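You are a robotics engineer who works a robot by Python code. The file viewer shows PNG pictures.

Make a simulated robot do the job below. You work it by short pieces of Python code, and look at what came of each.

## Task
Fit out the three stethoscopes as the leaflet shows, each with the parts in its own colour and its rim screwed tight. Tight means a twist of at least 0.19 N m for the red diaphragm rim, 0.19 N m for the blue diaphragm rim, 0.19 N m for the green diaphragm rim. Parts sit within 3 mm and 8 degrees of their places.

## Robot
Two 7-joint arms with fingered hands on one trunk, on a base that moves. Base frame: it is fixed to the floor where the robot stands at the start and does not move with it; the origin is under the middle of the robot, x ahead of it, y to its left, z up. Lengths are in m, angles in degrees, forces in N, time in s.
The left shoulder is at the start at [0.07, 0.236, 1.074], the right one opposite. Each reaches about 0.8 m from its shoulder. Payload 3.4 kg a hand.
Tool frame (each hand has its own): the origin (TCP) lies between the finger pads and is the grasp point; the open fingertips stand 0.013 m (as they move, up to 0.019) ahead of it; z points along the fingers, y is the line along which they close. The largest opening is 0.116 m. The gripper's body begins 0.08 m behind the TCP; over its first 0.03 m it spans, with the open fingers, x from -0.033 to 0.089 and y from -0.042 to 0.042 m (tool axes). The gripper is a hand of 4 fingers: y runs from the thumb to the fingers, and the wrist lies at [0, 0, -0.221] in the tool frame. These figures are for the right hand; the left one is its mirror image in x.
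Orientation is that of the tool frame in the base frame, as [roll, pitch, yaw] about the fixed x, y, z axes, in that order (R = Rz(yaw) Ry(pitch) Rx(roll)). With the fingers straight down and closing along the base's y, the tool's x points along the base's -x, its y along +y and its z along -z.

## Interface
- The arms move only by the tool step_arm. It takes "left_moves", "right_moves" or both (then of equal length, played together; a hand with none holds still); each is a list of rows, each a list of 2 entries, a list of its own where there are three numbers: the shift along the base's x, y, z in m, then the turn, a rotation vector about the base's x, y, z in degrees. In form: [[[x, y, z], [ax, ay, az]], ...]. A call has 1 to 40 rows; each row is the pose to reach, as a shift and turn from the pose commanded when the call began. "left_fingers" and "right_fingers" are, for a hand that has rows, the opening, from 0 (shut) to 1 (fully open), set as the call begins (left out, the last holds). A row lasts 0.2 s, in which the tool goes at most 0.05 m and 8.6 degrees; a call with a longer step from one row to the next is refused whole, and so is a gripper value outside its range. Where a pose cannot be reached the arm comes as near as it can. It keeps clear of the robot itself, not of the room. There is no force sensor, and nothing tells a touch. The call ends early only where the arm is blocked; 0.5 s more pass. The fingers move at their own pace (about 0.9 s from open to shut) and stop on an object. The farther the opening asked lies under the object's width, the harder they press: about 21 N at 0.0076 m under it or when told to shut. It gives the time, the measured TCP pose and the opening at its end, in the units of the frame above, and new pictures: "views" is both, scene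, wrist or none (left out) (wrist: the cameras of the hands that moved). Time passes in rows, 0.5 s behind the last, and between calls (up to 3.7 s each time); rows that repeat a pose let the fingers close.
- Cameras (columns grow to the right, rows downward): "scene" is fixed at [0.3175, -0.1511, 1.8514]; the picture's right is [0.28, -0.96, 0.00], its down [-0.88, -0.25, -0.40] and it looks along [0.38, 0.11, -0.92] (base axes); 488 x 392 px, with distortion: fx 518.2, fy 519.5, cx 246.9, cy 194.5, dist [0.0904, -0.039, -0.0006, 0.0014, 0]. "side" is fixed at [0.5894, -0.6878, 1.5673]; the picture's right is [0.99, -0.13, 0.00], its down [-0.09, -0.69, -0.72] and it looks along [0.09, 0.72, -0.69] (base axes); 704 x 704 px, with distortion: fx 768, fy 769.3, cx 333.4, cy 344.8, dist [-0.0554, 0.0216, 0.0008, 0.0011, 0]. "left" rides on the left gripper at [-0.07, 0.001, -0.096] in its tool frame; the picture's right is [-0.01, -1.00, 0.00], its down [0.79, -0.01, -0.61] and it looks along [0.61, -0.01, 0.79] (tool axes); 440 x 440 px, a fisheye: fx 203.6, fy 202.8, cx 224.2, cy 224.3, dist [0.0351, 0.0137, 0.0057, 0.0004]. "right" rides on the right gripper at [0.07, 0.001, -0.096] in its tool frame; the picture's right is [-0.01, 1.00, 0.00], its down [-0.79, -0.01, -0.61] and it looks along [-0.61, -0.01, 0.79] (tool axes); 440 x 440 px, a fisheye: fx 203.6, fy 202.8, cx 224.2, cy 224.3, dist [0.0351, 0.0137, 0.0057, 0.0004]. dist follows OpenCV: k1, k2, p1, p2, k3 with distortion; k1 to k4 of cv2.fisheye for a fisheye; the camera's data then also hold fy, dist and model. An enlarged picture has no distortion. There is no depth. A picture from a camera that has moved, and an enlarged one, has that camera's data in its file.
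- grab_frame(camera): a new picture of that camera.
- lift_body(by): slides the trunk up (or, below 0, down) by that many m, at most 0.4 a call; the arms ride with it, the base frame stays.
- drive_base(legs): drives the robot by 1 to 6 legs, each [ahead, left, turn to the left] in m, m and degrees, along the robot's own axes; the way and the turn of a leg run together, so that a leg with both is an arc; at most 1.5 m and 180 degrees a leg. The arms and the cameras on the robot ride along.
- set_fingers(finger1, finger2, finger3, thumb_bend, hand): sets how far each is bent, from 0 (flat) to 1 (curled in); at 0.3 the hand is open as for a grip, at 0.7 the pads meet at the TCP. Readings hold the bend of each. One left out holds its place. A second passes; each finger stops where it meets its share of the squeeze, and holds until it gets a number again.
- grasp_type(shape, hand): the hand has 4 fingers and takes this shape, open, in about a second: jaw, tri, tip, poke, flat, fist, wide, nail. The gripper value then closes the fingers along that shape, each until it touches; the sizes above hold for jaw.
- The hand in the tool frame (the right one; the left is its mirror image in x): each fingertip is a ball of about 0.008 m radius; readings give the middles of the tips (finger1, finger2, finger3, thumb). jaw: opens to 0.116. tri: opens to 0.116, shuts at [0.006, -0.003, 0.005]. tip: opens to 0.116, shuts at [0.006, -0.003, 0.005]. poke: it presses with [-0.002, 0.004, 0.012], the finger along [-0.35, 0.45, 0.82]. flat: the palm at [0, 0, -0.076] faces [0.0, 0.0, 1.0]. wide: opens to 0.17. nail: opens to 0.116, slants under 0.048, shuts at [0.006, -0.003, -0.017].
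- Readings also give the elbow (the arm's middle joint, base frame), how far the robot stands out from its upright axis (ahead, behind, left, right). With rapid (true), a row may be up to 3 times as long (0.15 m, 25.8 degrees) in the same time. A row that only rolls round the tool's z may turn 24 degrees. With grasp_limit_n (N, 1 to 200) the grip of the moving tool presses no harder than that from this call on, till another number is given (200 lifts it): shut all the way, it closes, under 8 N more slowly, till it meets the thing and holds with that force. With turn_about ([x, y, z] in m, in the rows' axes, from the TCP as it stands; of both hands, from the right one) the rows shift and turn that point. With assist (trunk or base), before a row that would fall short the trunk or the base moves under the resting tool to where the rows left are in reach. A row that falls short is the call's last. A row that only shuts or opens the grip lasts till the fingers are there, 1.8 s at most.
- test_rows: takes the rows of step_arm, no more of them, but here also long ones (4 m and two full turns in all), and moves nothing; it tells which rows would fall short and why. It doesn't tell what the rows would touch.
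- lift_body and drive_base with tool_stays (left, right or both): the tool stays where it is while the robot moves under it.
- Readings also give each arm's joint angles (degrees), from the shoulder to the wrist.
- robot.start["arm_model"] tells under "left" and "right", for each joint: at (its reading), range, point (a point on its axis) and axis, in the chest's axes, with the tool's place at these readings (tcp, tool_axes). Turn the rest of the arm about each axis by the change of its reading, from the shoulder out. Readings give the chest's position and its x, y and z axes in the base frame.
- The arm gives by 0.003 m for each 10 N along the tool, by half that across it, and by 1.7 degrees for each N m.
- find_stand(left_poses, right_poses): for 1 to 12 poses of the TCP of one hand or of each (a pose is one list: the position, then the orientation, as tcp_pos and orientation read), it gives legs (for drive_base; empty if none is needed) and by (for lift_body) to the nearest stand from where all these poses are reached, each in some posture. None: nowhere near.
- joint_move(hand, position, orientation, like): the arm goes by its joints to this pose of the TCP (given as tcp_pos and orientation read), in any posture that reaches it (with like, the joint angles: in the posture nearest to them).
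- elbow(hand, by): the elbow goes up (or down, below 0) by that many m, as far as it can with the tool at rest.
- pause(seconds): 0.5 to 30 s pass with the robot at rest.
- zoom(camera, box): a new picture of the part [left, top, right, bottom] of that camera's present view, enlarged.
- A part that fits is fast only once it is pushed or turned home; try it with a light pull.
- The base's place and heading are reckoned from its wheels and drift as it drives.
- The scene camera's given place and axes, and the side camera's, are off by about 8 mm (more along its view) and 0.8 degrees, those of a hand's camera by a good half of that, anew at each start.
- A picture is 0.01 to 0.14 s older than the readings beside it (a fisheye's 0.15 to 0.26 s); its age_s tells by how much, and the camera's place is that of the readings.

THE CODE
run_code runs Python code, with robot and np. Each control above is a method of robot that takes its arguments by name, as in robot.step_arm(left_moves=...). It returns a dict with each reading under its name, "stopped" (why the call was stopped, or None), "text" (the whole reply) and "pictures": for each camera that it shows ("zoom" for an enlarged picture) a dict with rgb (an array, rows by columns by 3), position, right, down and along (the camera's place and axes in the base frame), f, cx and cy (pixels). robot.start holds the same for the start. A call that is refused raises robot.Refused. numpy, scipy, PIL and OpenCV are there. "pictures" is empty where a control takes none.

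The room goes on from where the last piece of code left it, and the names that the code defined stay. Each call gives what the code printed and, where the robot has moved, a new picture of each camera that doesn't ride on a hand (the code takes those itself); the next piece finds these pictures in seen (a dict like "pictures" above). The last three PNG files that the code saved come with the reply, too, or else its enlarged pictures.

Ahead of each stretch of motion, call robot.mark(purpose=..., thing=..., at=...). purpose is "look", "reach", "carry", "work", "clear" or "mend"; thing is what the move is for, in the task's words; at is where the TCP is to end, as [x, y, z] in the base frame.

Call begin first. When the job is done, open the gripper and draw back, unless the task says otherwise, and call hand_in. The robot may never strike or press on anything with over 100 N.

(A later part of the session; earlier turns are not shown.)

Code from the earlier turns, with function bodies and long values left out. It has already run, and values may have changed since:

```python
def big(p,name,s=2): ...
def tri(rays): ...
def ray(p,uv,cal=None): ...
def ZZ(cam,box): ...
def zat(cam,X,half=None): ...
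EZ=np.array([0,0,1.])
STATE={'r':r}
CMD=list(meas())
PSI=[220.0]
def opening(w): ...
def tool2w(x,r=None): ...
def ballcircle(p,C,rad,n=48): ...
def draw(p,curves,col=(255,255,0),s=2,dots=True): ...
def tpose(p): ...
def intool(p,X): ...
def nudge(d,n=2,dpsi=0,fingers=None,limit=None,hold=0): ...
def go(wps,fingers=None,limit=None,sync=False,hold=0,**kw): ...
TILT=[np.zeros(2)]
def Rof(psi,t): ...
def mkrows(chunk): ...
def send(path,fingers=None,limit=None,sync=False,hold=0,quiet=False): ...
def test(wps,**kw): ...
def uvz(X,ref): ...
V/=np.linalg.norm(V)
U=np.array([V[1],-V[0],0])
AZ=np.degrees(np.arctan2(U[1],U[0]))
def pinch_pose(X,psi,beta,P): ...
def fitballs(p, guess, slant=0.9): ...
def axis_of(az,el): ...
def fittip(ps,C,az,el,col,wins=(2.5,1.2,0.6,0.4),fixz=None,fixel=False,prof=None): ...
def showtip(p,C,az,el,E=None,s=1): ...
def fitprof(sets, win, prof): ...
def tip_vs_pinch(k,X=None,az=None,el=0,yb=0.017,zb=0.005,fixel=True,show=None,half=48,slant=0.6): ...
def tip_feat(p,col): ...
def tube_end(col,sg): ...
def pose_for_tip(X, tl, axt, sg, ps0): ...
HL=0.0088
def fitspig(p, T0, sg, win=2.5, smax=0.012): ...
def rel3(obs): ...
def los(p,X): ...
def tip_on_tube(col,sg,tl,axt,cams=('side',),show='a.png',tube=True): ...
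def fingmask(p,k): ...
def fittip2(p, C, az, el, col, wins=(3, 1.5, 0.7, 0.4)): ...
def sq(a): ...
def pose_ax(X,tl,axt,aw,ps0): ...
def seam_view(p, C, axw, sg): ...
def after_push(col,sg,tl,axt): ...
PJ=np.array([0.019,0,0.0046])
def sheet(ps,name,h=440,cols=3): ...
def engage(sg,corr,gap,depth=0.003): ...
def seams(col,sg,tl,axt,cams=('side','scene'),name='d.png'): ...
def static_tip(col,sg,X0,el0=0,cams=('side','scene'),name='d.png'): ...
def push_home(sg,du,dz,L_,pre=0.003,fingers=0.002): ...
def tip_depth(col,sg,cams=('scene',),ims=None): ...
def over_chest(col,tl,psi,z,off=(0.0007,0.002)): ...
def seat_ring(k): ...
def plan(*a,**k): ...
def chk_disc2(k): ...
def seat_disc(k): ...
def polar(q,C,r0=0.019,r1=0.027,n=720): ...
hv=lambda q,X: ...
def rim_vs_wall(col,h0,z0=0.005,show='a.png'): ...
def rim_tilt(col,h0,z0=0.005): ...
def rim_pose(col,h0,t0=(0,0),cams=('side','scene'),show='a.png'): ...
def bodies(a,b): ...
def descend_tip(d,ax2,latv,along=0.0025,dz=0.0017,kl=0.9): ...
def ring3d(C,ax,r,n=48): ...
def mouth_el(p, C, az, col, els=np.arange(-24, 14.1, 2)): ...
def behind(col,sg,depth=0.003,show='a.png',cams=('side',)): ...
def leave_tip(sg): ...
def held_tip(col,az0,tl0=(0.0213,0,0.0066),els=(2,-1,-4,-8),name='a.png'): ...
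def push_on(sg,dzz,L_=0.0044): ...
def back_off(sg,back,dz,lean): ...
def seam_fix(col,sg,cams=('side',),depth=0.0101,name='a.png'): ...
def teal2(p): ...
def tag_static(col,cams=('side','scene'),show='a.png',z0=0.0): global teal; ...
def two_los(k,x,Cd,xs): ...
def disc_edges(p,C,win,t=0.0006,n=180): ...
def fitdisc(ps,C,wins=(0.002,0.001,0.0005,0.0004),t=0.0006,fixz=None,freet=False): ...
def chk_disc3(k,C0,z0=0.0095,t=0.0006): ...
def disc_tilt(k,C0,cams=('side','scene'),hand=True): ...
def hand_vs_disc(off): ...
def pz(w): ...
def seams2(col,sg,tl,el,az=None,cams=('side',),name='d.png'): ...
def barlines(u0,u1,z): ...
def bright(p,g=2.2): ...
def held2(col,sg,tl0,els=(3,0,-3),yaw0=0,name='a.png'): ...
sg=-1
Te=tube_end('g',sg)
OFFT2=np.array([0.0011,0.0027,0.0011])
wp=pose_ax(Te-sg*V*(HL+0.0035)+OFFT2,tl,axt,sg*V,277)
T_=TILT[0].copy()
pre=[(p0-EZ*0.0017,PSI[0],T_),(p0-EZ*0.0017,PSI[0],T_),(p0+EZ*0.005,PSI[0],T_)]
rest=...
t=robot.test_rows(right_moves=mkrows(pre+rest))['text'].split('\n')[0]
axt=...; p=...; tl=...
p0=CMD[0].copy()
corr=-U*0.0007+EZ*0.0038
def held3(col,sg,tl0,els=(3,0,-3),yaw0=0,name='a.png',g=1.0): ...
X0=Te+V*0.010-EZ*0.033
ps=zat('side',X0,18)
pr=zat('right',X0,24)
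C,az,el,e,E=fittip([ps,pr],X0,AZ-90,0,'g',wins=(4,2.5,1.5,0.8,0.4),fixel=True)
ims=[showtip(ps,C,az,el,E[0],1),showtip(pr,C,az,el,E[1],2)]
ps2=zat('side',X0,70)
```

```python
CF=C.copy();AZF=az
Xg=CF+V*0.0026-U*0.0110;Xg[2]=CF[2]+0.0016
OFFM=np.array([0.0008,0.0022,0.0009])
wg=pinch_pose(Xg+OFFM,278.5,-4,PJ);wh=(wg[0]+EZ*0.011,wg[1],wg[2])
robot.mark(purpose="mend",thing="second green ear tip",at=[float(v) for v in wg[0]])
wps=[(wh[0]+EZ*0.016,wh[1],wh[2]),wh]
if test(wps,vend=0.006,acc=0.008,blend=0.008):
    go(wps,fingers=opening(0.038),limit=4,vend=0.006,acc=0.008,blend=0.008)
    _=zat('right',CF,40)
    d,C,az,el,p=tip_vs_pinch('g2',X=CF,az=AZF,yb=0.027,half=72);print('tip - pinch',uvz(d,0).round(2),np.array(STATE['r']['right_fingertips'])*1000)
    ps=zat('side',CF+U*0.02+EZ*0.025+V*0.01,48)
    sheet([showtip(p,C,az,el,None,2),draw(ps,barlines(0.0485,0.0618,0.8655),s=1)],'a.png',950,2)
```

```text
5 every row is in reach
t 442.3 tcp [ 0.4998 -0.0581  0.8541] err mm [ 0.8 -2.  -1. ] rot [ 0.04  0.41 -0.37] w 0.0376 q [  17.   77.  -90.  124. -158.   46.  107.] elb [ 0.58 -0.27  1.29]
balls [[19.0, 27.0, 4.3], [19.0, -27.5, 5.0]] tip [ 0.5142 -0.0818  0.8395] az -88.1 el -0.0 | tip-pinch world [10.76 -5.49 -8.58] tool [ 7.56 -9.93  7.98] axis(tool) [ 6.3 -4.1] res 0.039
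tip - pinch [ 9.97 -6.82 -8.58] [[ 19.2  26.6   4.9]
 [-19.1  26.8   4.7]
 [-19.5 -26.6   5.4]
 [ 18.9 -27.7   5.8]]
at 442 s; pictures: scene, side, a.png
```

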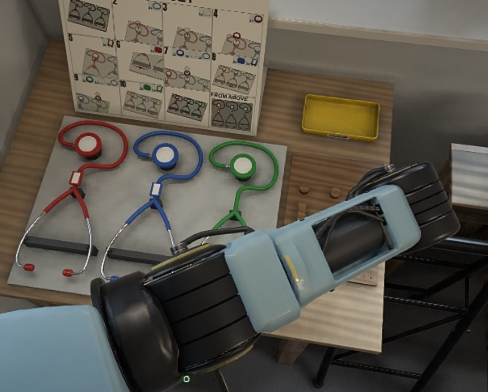

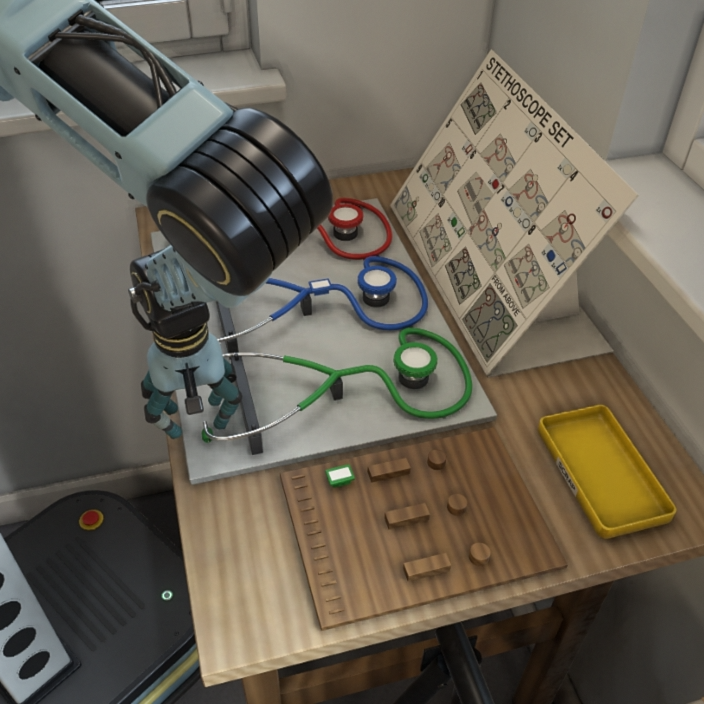

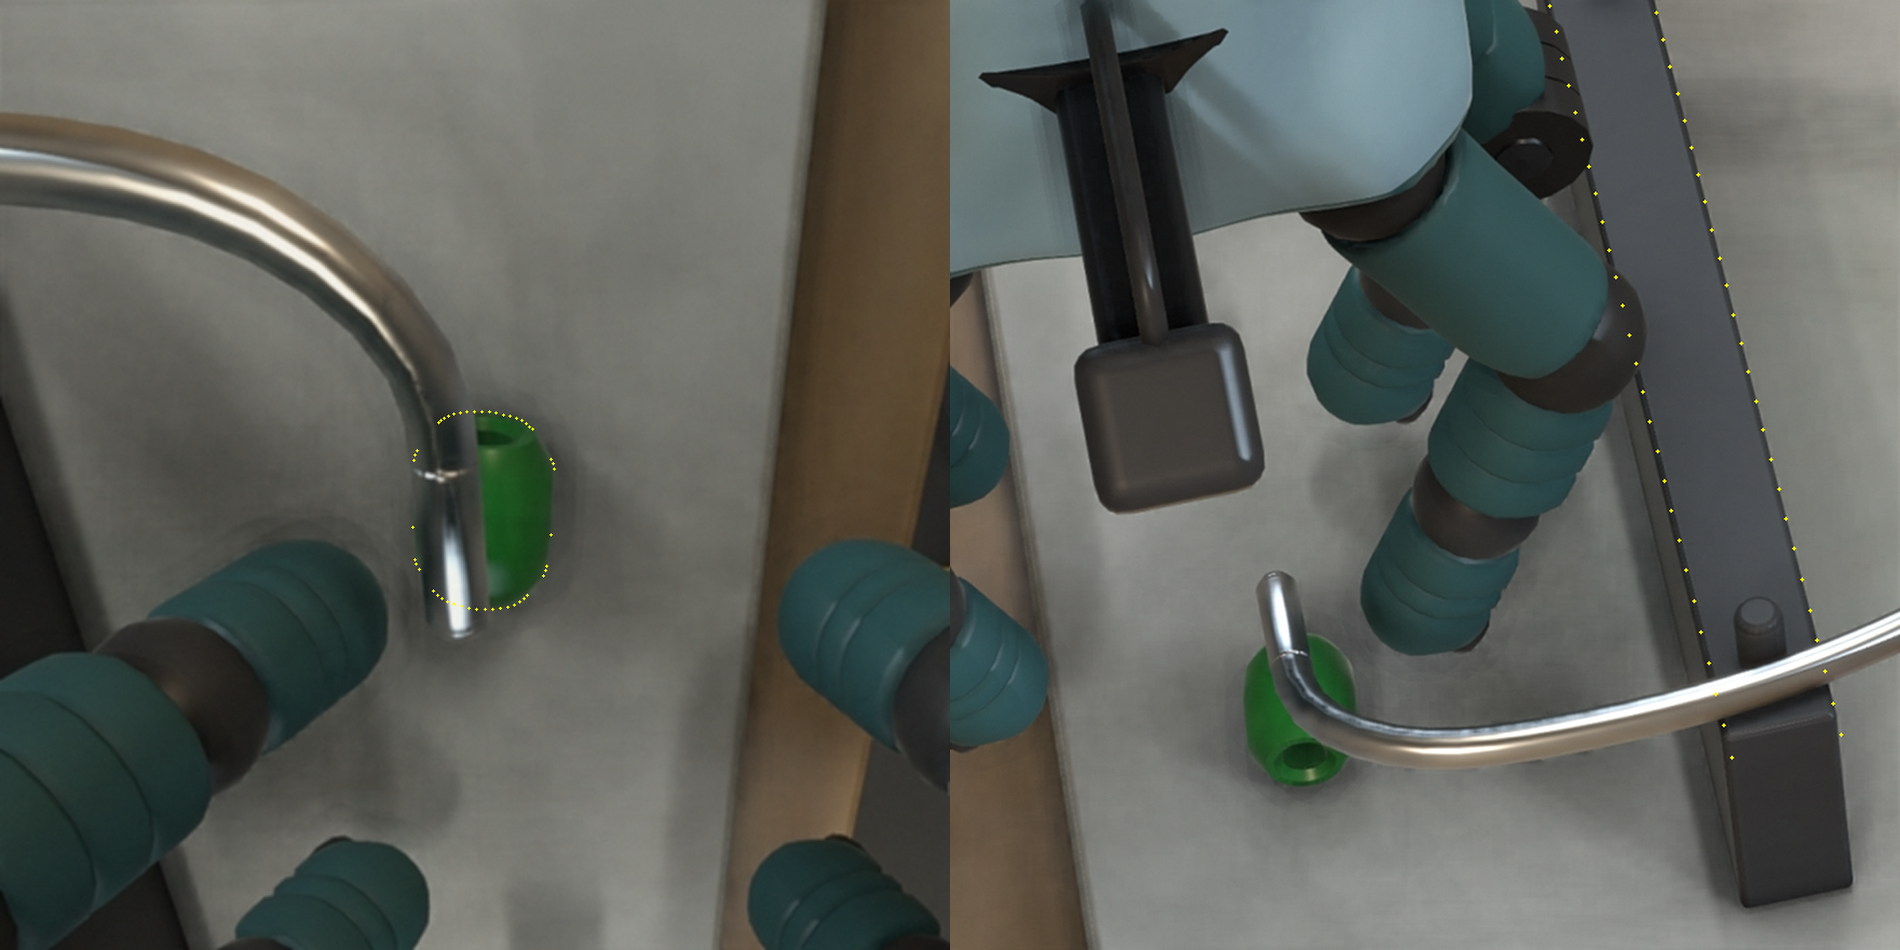

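```python
def tip_low(X,az,yb,zf,name='a.png'):
    p=zat('right',X,60);t_,R_=tpose(p)
    C,az,el,e,E=fittip([p],X,az,0,'g',wins=(3,2,1,0.5,0.4),fixel=True,fixz=zf)
    Bc=fitballs(p,[[0.019,yb,0.005],[0.019,-yb,0.005]],0.6);B=t_+R_@Bc.mean(0);print('hand: balls',(Bc*1000).round(1).tolist(),'tip-pinch',uvz(C,B).round(2),'yaw %.1f res %.3f'%(az-AZ+90,e))
    q=zat('side',X+U*0.005+V*0.005,24);Cq,_,_,e,E2=fittip2(q,X,az,0,'g');print('side tip',uvz(Cq,Te).round(2),e,'| pinch by reading',uvz(B,Te).round(2))
    sheet([showtip(p,C,az,0,E[0],2),draw(q,[ballcircle(q,t_+R_@b,0.0078,40)[0] for b in Bc],s=1)],name,880,2);return C,az,B,Cq
C,az,B_,Cq=tip_low(CF,AZF,0.027,0.8357)
```

```text
hand: balls [[19.0, 27.0, 4.3], [19.0, -27.4, 5.1]] tip-pinch [ 10.04  -5.27 -12.32] yaw -4.3 res 0.038
side tip [  0.32   7.57 -32.82] 0.054679744327859804 | pinch by reading [ -8.13  10.92 -19.92]
at 442 s; pictures: a.png
```

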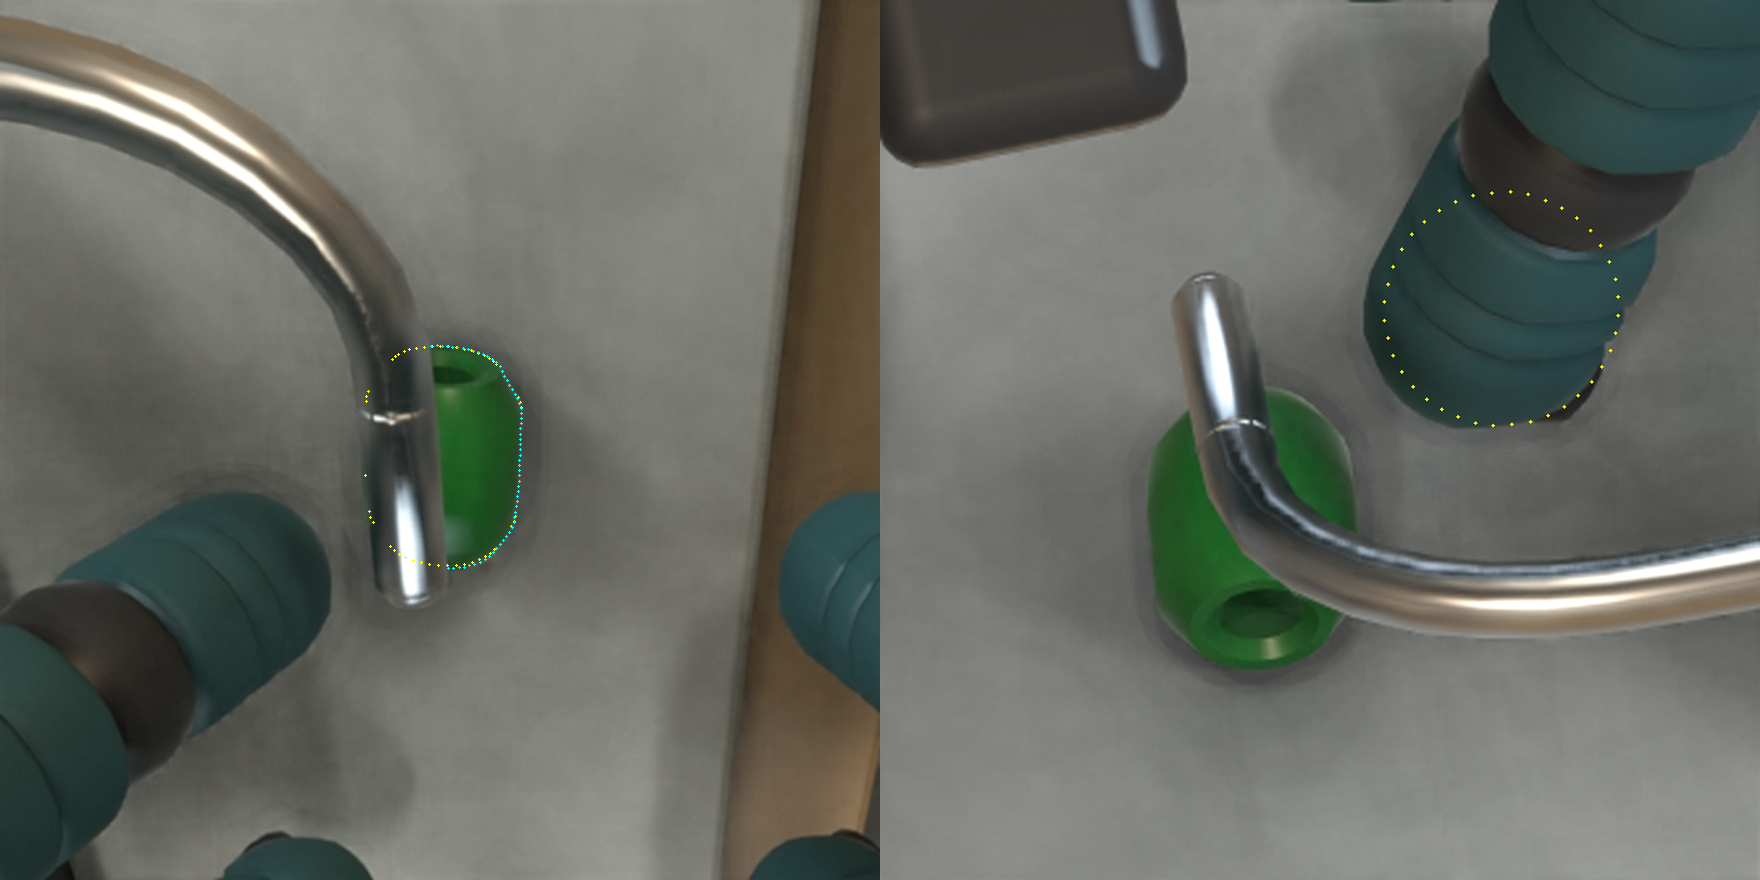

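```python
a1=ZZ('side',[131,212,171,252]);a2=ZZ('scene',[0,267,40,307]);a3=ZZ('side',[476,396,516,436]);a4=ZZ('scene',[266,126,306,166])
sheet([a1,a2,a3,a4],'a.png',490,4);print(a1['rgb'].shape,a2['rgb'].shape)
```

```text
(704, 704, 3) (392, 488, 3)
at 442 s; pictures: a.png
```

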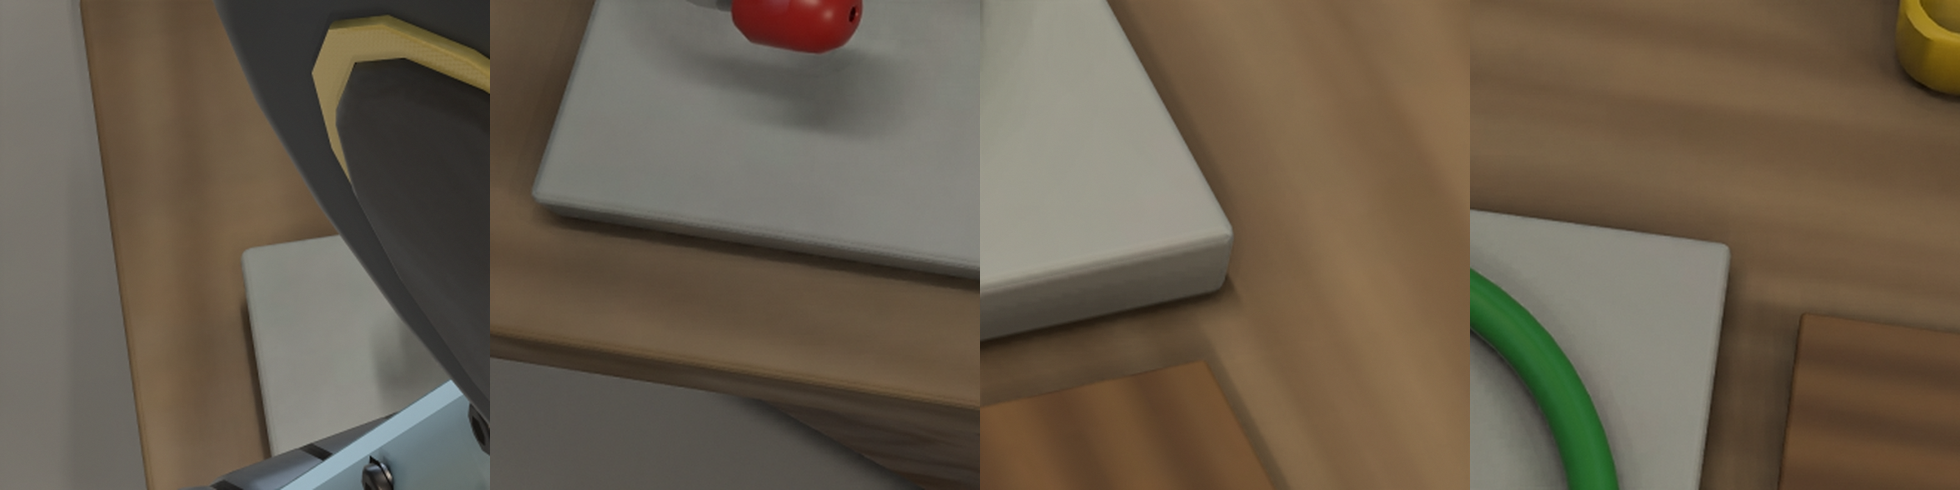

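```python
def px(a,x,y): return np.array([[(x+.5)*a['rgb'].shape[1]/490-.5,(y+.5)*a['rgb'].shape[0]/490-.5]])
print('far-left mat',tri([ray(a1,px(a1,242,250)),ray(a2,px(a2,533-490,197))]))
print('near-right mat',tri([ray(a3,px(a3,1232-980,231)),ray(a4,px(a4,1730-1470,244))]))
print('board corner',tri([ray(a3,px(a3,1207-980,360)),ray(a4,px(a4,1800-1470,313))]))
```

```text
far-left mat (array([0.4239, 0.3761, 0.8235]), [0.0002, 0.0002])
near-right mat (array([ 0.8747, -0.0926,  0.8328]), [0.0001, 0.0001])
board corner (array([ 0.8663, -0.1111,  0.8314]), [0.0001, 0.0001])
at 442 s; pictures: none, as the robot has not moved
```

```python
p0=CMD[0].copy();h=-V*0.0034-U*0.0004;z=-0.0092
send([(p0+h*0.8+EZ*z*0.4,PSI[0]),(p0+h+EZ*z*0.8,PSI[0]),(p0+h+EZ*z*0.97,PSI[0]),(p0+h+EZ*z,PSI[0])])
print(np.array(STATE['r']['right_fingertips'])*1000)
_=zat('right',CF,40)
C,az,B_,Cq=tip_low(CF+EZ*0.001,AZF,0.027,0.8370)
d,C2,az2,el2,p=tip_vs_pinch('g2',X=C,az=az,yb=0.027,half=66);print('free depth: tip - pinch',uvz(d,0).round(2))
big(zat('side',CF+U*0.025+EZ*0.02+V*0.01,40),'b.png',1.3)
```

```text
t 443.3 tcp [ 0.4992 -0.0612  0.8472] err mm [ 0.1 -1.7  1.3] rot [-0.14  0.28 -0.28] w 0.0387 q [  16.   76.  -90.  123. -159.   45.  108.] elb [ 0.58 -0.27  1.29]
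[[ 19.2  26.6   4.9]
 [-19.1  26.8   4.7]
 [-19.5 -26.6   5.4]
 [ 18.9 -27.7   5.8]]
hand: balls [[19.0, 27.0, 4.1], [19.0, -27.6, 4.8]] tip-pinch [10.46 -3.64 -4.61] yaw -4.6 res 0.039
side tip [  0.32   7.09 -32.24] 0.05434886996063241 | pinch by reading [-10.32   8.43 -26.33]
balls [[19.0, 27.0, 4.3], [19.0, -27.6, 4.8]] tip [ 0.5125 -0.0822  0.8388] az -88.0 el -0.0 | tip-pinch world [10.91 -3.08 -2.73] tool [  4.79 -10.36   2.39] axis(tool) [ 6.2 -3.9] res 0.020
free depth: tip - pinch [10.43 -4.45 -2.73]
at 443 s; pictures: scene, side, a.png, b.png
```

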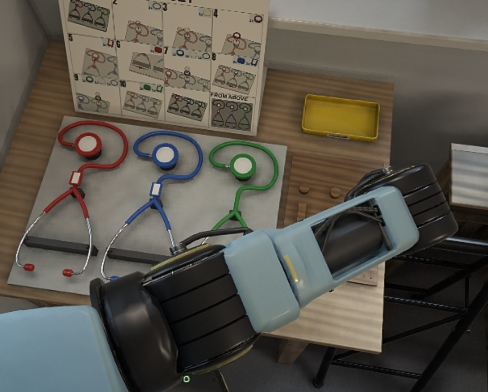

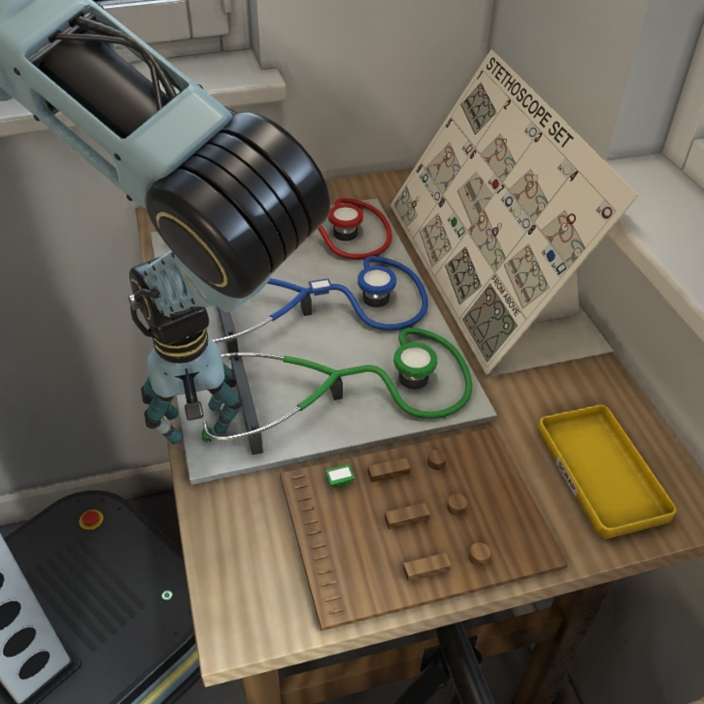

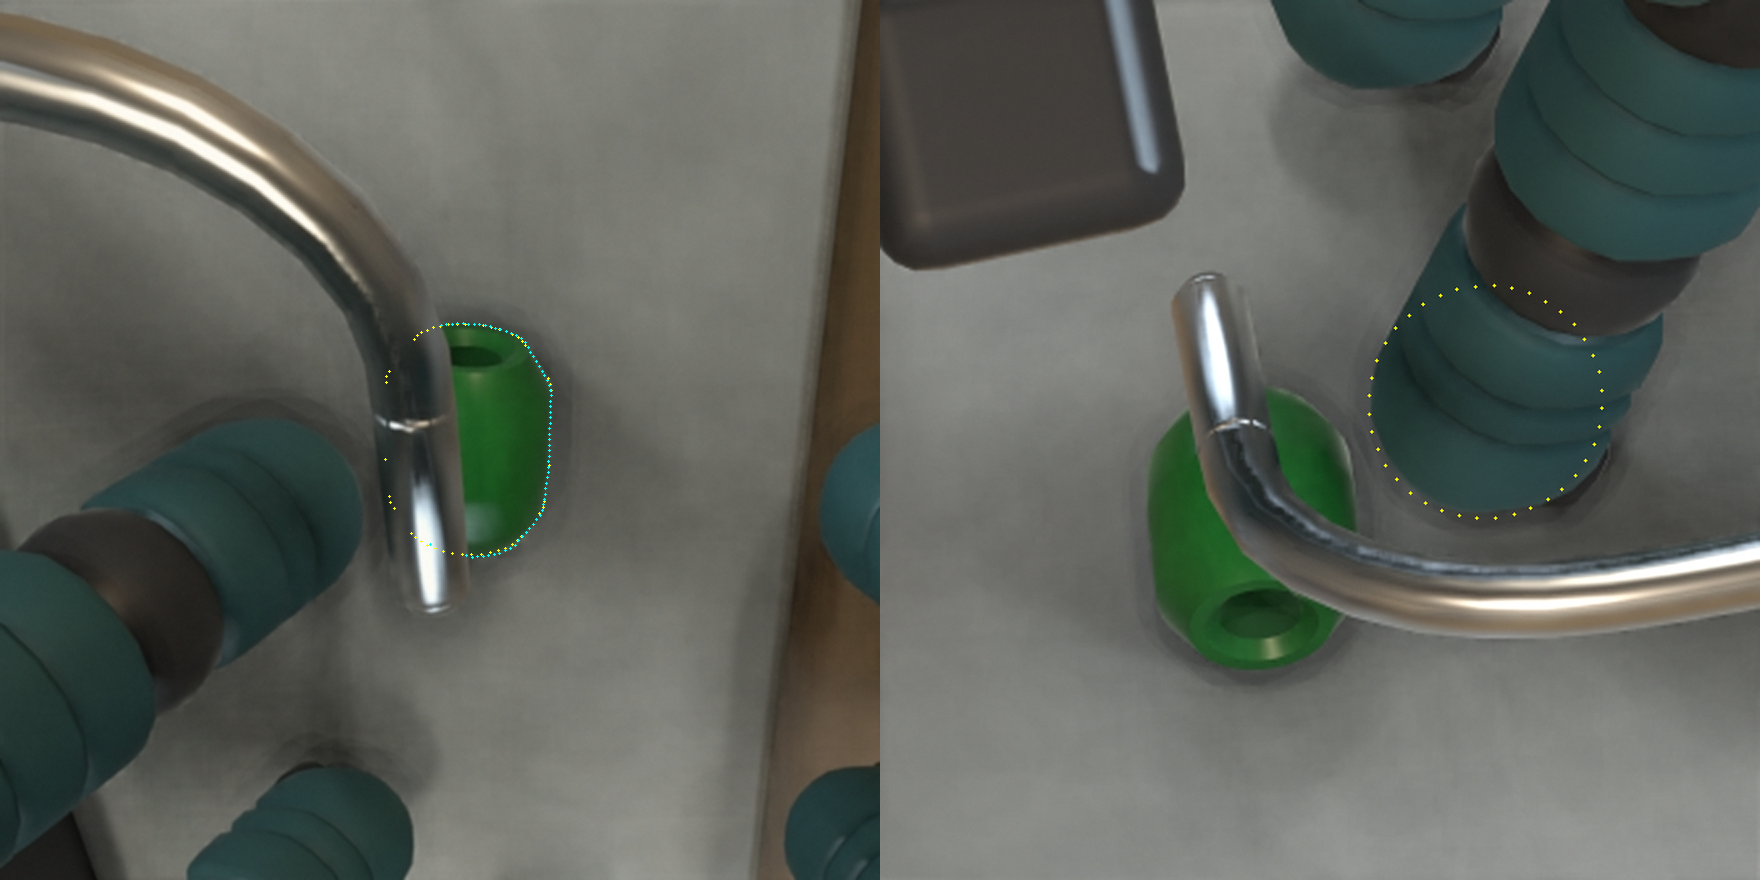

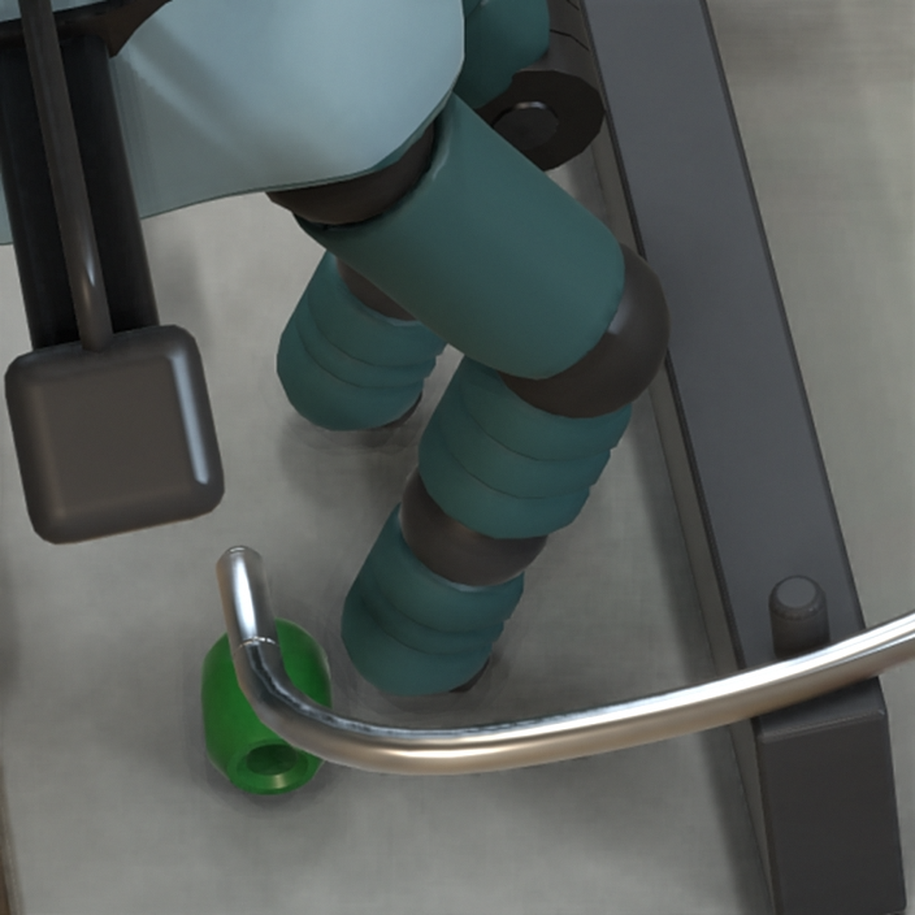

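```python
p0=CMD[0].copy();dv=-V*0.0019-EZ*0.0012
send([(p0+dv*0.8,PSI[0]),(p0+dv,PSI[0])],fingers=opening(0.017),limit=4)
print(np.array(STATE['r']['right_fingertips'])*1000)
X=tool2w([0.0215,-0.001,0.0068])[0];_=zat('right',X,40)
d,C2,az2,el2,p=tip_vs_pinch('g2',X=X,az=az,yb=0.0165,half=50);print('free depth: tip - pinch',uvz(d,0).round(2))
sheet([showtip(p,C2,az2,el2,None,2),zat('side',X+U*0.005+EZ*0.003,28)],'a.png',880,2)
```

```text
t 444.1 tcp [ 0.4999 -0.0611  0.8472] err mm [0.6 0.3 2.5] rot [-0.08 -0.11 -0.21] w 0.0285 q [  16.   76.  -90.  123. -160.   45.  108.] elb [ 0.58 -0.27  1.29]
[[ 19.4  20.5   3.9]
 [-20.3  16.9   3.6]
 [-19.1 -15.6   3. ]
 [ 18.9 -22.    3.7]]
balls [[19.0, 19.6, 2.9], [19.0, -19.0, 1.8]] tip [ 0.5072 -0.072   0.8198] az -82.2 el -0.0 | tip-pinch world [  3.97   9.1  -21.43] tool [-7.04 -5.16 21.94] axis(tool) [ 0.4 -3.7] res 0.082
free depth: tip - pinch [  5.1    8.51 -21.43]
at 444 s; pictures: scene, side, a.png
```

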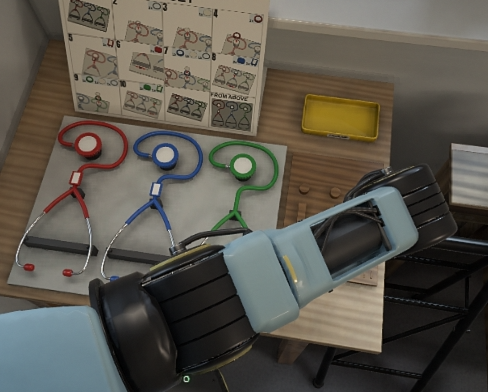

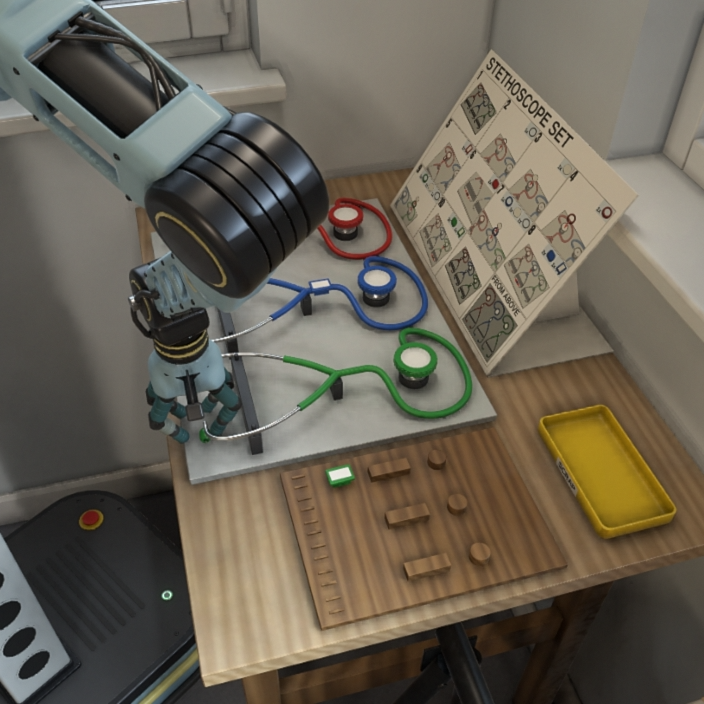

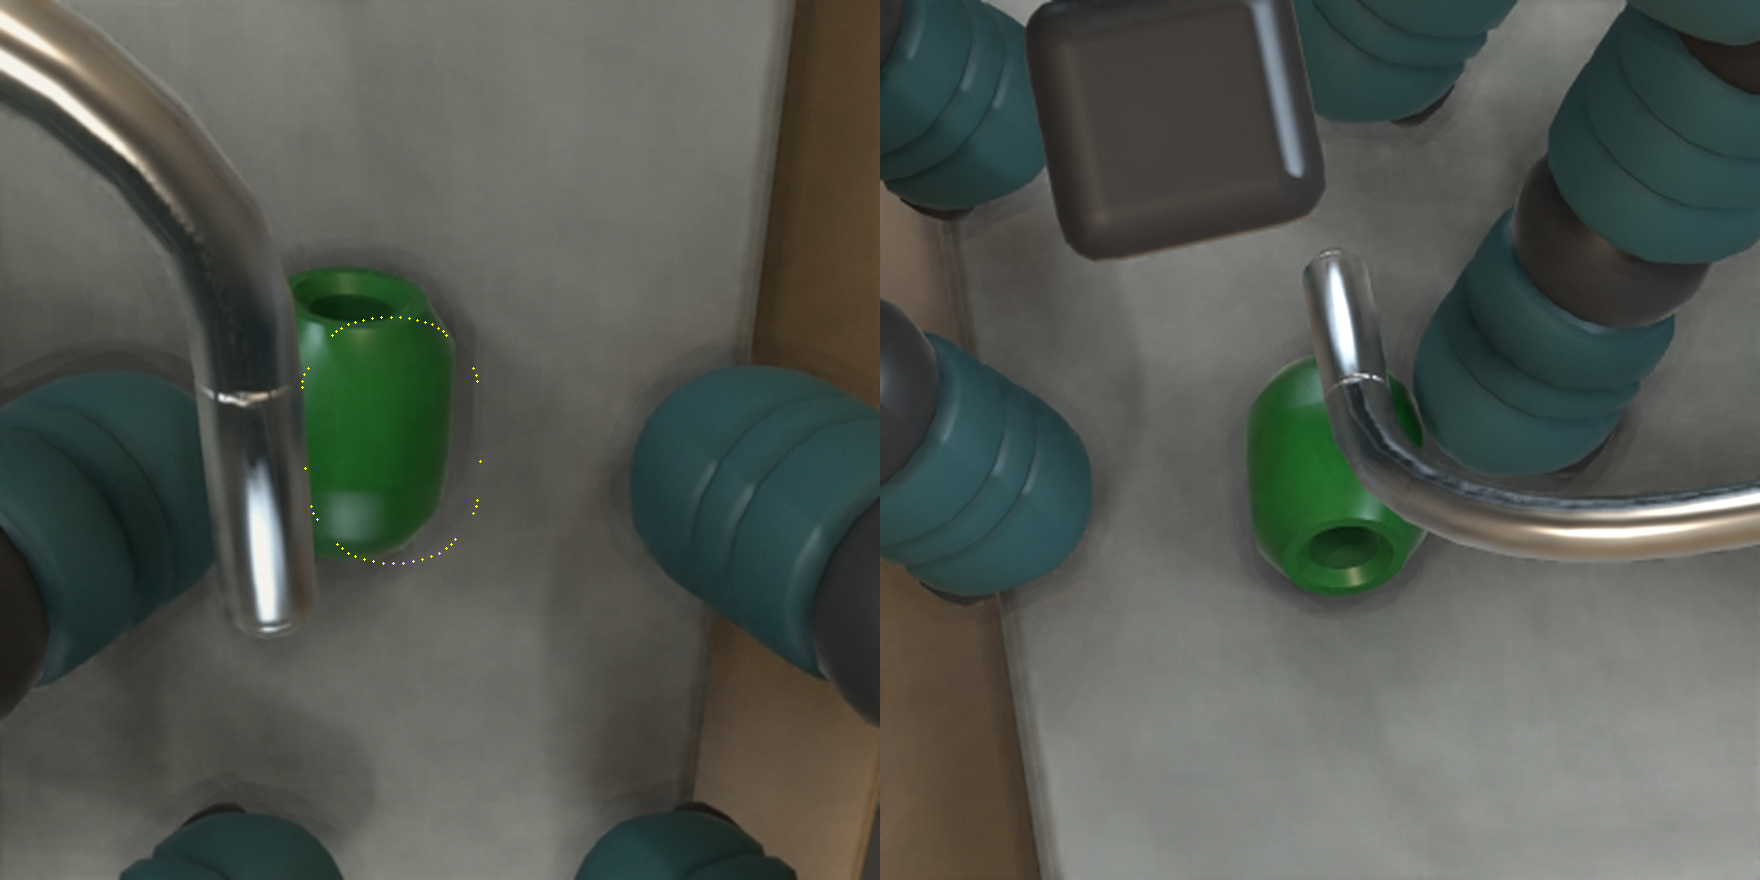

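```python
p0=CMD[0].copy();dv=EZ*0.0036+U*0.001
send([(p0+dv*0.6,PSI[0]),(p0+dv,PSI[0])])
print(np.array(STATE['r']['right_fingertips'])*1000)
X=tool2w([0.0215,-0.001,0.0072])[0];_=zat('right',X,40)
q=zat('side',X,20);Cq,_,_,e,E2=fittip2(q,X,AZ-92,0,'g');print('side',uvz(Cq,Te).round(2),e)
d,C2,az2,el2,p=tip_vs_pinch('g2',X=X,az=AZ-92,yb=0.0165,half=50);print('free depth: tip - pinch',uvz(d,0).round(2))
sheet([showtip(p,C2,az2,el2,None,2),zat('side',X+U*0.003+EZ*0.003,28)],'a.png',880,2)
```

```text
t 445.2 tcp [ 0.5006 -0.0649  0.847 ] err mm [ 0.3 -3.6 -1.3] rot [ 0.14  0.42 -0.37] w 0.0224 q [  16.   77.  -90.  123. -159.   44.  107.] elb [ 0.58 -0.27  1.29]
[[ 19.1  14.6   2.9]
 [-18.7  13.9   2.7]
 [-19.6 -14.7   3.4]
 [ 18.3 -17.6   2.7]]
side [ -8.2    3.81 -27.92] 0.05471863314393543
balls [[19.0, 13.8, 2.5], [19.0, -17.2, 4.8]] tip [ 0.5049 -0.083   0.8373] az -85.3 el -0.0 | tip-pinch world [ 0.57  0.09 -2.84] tool [ 0.19 -0.6   2.83] axis(tool) [ 3.4 -4. ] res 0.037
free depth: tip - pinch [ 0.58  0.01 -2.84]
at 445 s; pictures: scene, side, a.png
```

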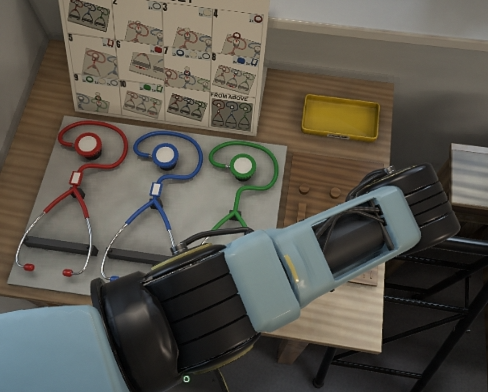

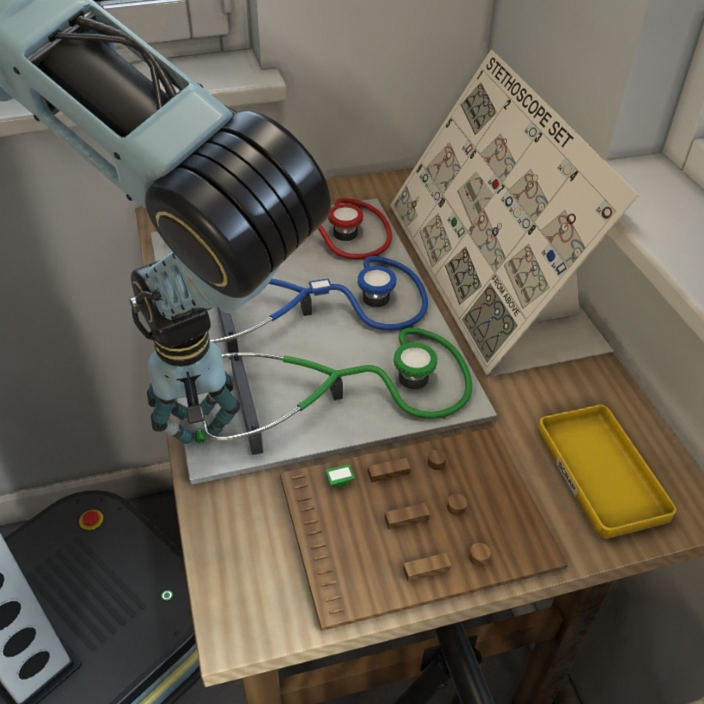

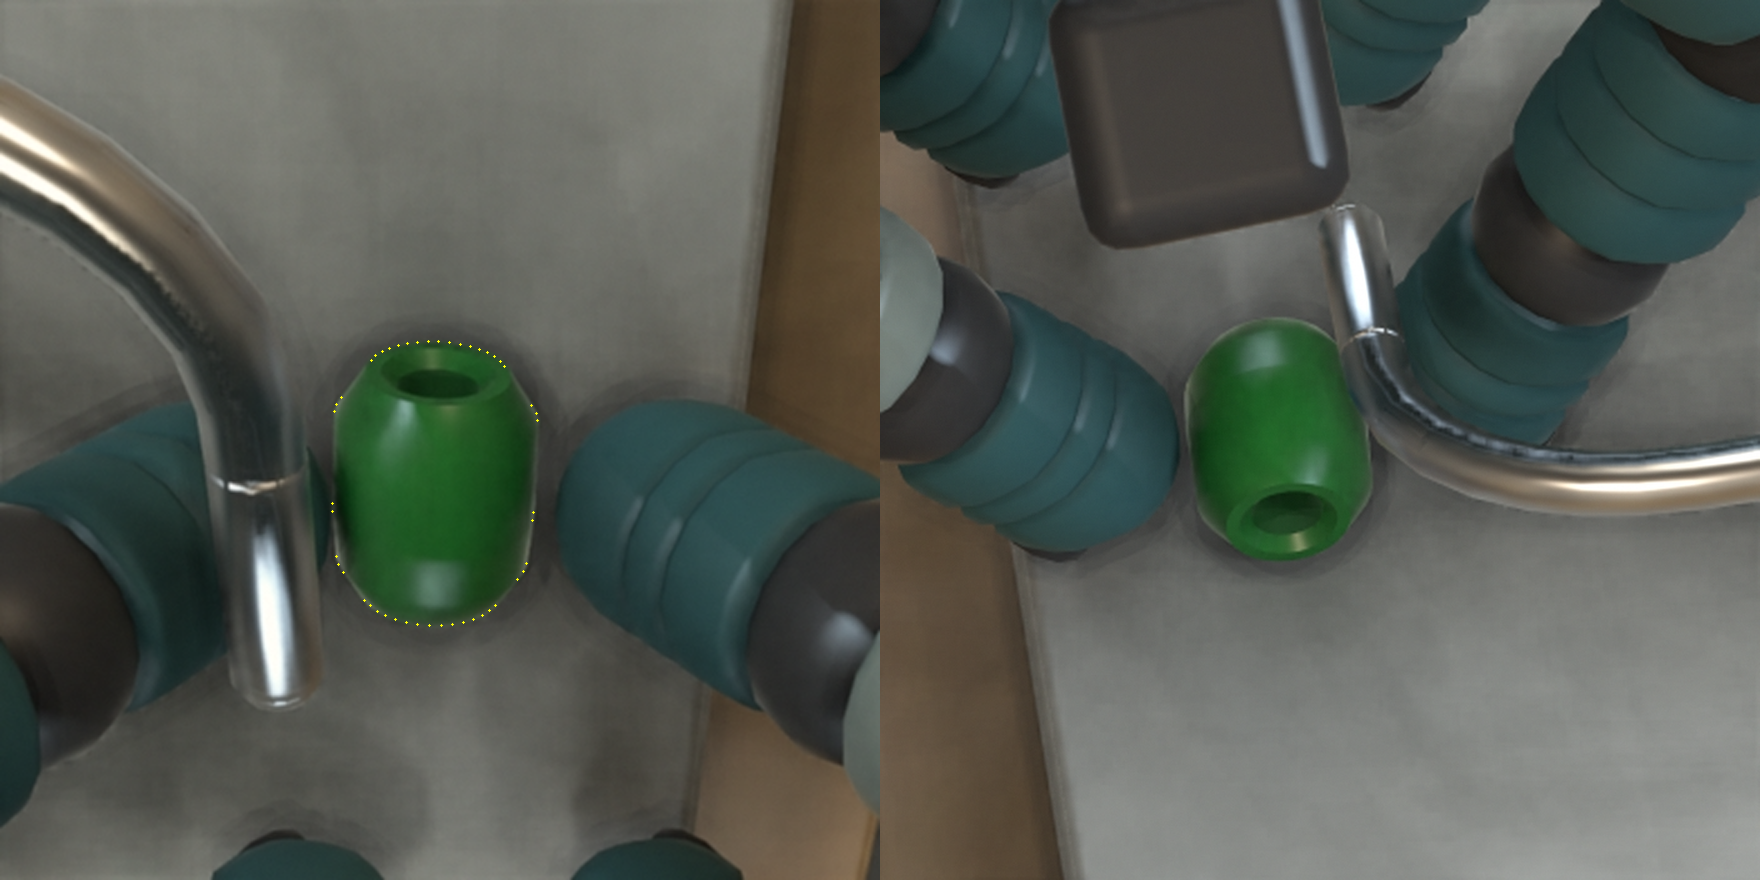

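```python
nudge(V*0.002-EZ*0.0004+U*0.0006,1,fingers=opening(0.008),limit=3,hold=1)
print(np.array(STATE['r']['right_fingertips'])*1000)
X=tool2w([0.020,-0.001,0.0066])[0];_=zat('right',X,40)
d,C2,az2,el2,p=tip_vs_pinch('g2',X=X,az=AZ-91,yb=0.0137,half=44);print('tip - pinch',uvz(d,0).round(2),intool(p,C2)*1000)
sheet([showtip(p,C2,az2,el2,None,2),zat('side',X+U*0.003+EZ*0.003,28)],'a.png',880,2)
```

```text
t 446.5 tcp [ 0.499  -0.0625  0.8483] err mm [-1.6 -3.3  0.4] rot [ 0.04  0.41 -0.37] w 0.0133 q [  16.   76.  -90.  123. -159.   45.  107.] elb [ 0.58 -0.27  1.29]
[[ 19.5  12.5   4.1]
 [-20.   10.1   2.6]
 [-19.4 -10.    2.7]
 [ 19.  -15.6   4.7]]
balls [[19.0, 12.1, 3.5], [19.0, -14.6, 3.8]] tip [ 0.5028 -0.0804  0.8387] az -84.0 el -0.0 | tip-pinch world [-0.02 -0.15 -2.97] tool [0.35 0.02 2.96] axis(tool) [ 2.2 -4. ] res 0.022
tip - pinch [-0.04 -0.14 -2.97] [19.3488 -1.2255  6.6185]
at 446 s; pictures: scene, side, a.png
```

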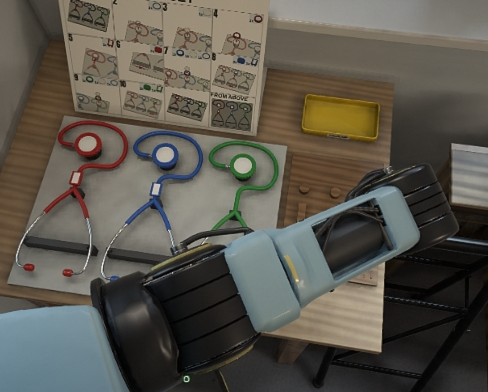

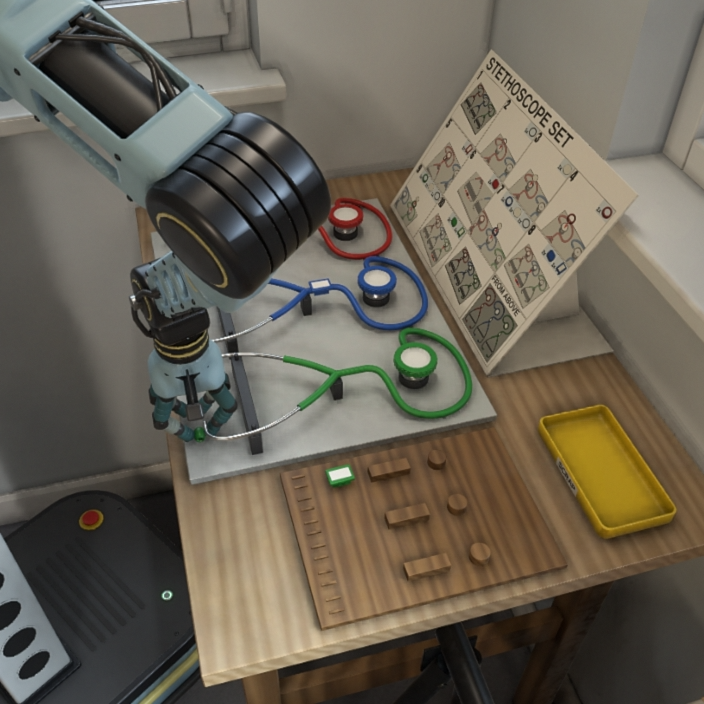

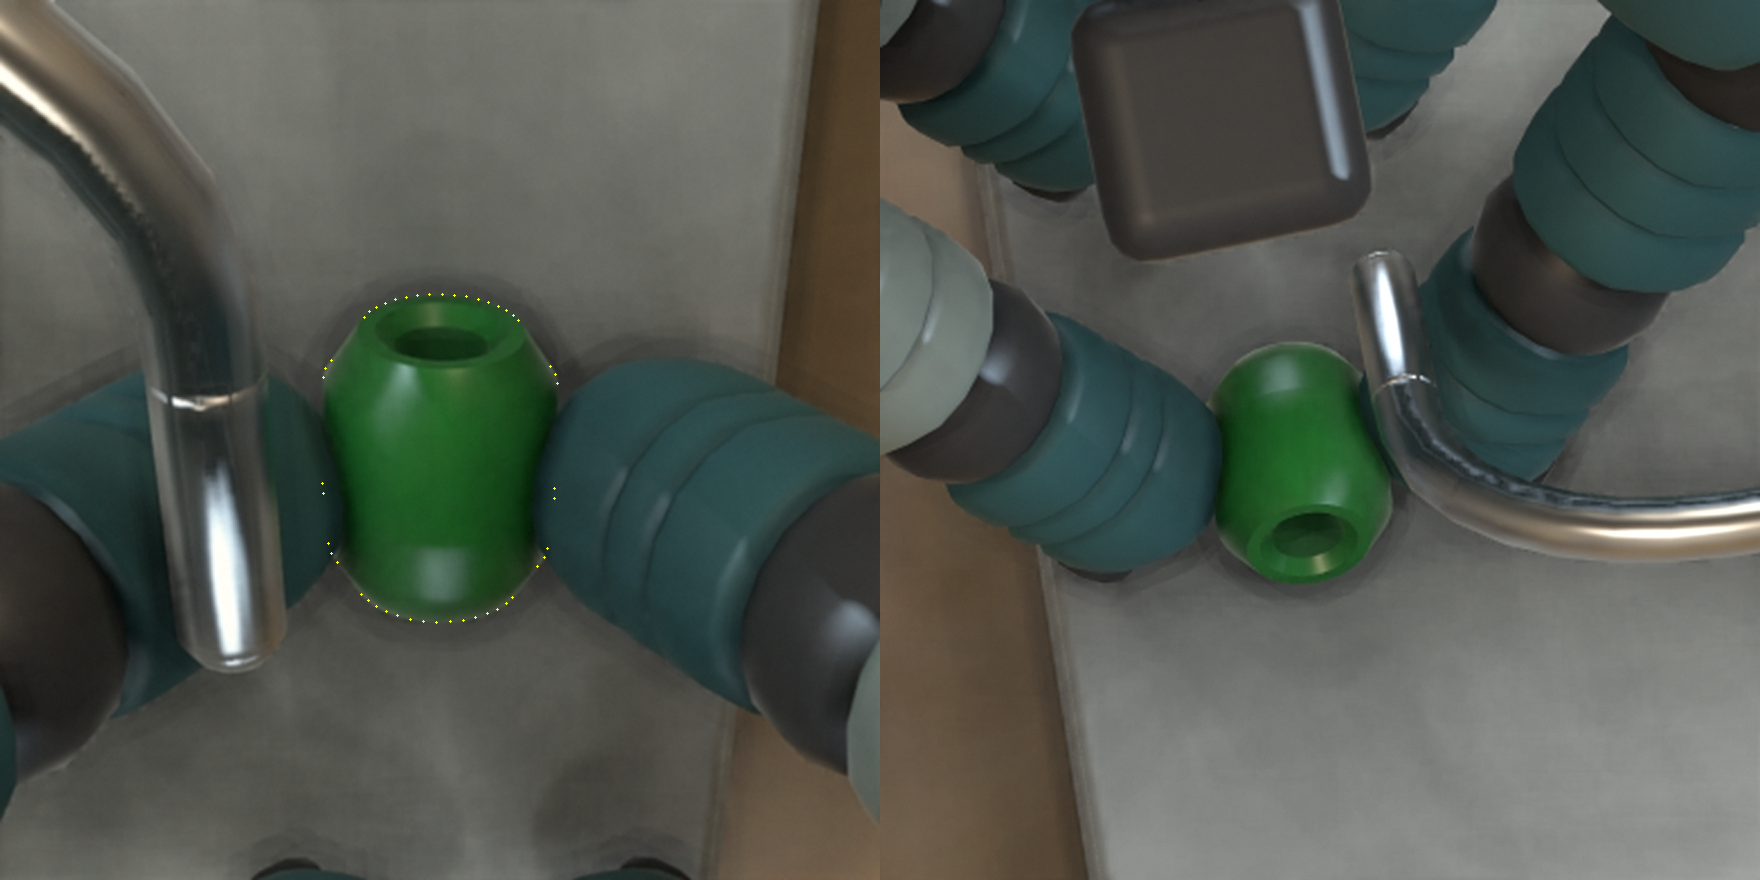

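```python
Rw=Rof(wp[1],wp[2]);T_cmd=wp[0]+Rw@np.array([0.02134,0.00037,0.00915])+axis_of(AZ-90,-3)*HL-U*0.00078-V*0.0044+EZ*0.0032
print('tube end in the commanded frame',uvz(T_cmd,Te).round(2))
tl=np.array([0.0194,-0.0008,0.0074]);axt=axis_of(az2,0)@tpose(p)[1];axt[1]*=0.6
wq=pose_ax(T_cmd+V*(HL+0.003)+EZ*0.0003,tl,axt,-V,277);print(wq,uvz(wq[0],CMD[0]))
p0=CMD[0].copy();D_=wq[0]-p0;du,dv_,dz_=D_@U,D_@V,D_[2];path=[]
for fu,fv,fz in ((0,0.6,0.2),(0.3,1.15,0.55),(0.8,1.1,0.87),(1,1,1)):
    path.append((p0+U*du*fu+V*dv_*fv+EZ*dz_*fz,PSI[0]+(wq[1]-PSI[0])*fz,TILT[0]+(wq[2]-TILT[0])*fz))
robot.mark(purpose="carry",thing="second green ear tip",at=[float(v) for v in wq[0]])
send(path,limit=1.5)
_=zat('right',Te,40)
HT=held_tip('g',AZ-90,tl,els=(3,0,-3,-6),name='b.png')
tl,axt=HT[0]
x,tl_,axt_,C,p=tip_on_tube('g',sg,tl,axt,cams=('side',),show='d.png')
```

```text
tube end in the commanded frame [0.89 1.88 1.4 ]
(array([ 0.5084, -0.0539,  0.8784]), np.float64(278.641255556144), array([3.9278, 0.5969])) [ 8.3637  4.2552 30.4714]
t 447.7 tcp [ 0.5072 -0.0557  0.8764] err mm [-1.2 -1.8 -2. ] rot [-0.15  0.48 -0.11] w 0.0122 q [  18.   81.  -88.  128. -154.   47.  104.] elb [ 0.58 -0.28  1.31]
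3 [19.43 -1.27  7.03] -84.2 0.038
0 [19.28 -1.27  7.36] -83.8 0.037
-3 [19.22 -1.26  7.5 ] -83.6 0.02
-6 [19.17 -1.26  7.62] -83.5 0.039
[[ 18.5  12.1   5. ]
 [-19.7  10.6   4.9]
 [-19.  -10.9   4.1]
 [ 19.  -15.6   4.7]]
tip in tool [19.06 -1.3   7.88] axis(tool) [ 2.2 -2.6] world yaw -1.0 el -1.3 res 0.038 | tip-tube end (nominal) [ 0.18 12.52 -1.29]
   right tube [ 0.6  -0.15 -0.06] score 0.88 tube-socket [ 0.57 -3.87  1.43]
   side tip-tube end (nominal) [ 0.4  12.61 -1.21] res 0.037 n 72
   side tube [-0.   -0.06 -0.05] score 0.86 tube-socket [-0.26 -3.87  1.36]
tube - socket (u,v,z) [ 0.16 -3.85  1.36] [0.41, 0.41]
at 448 s; pictures: scene, side, b.png, d.png
```

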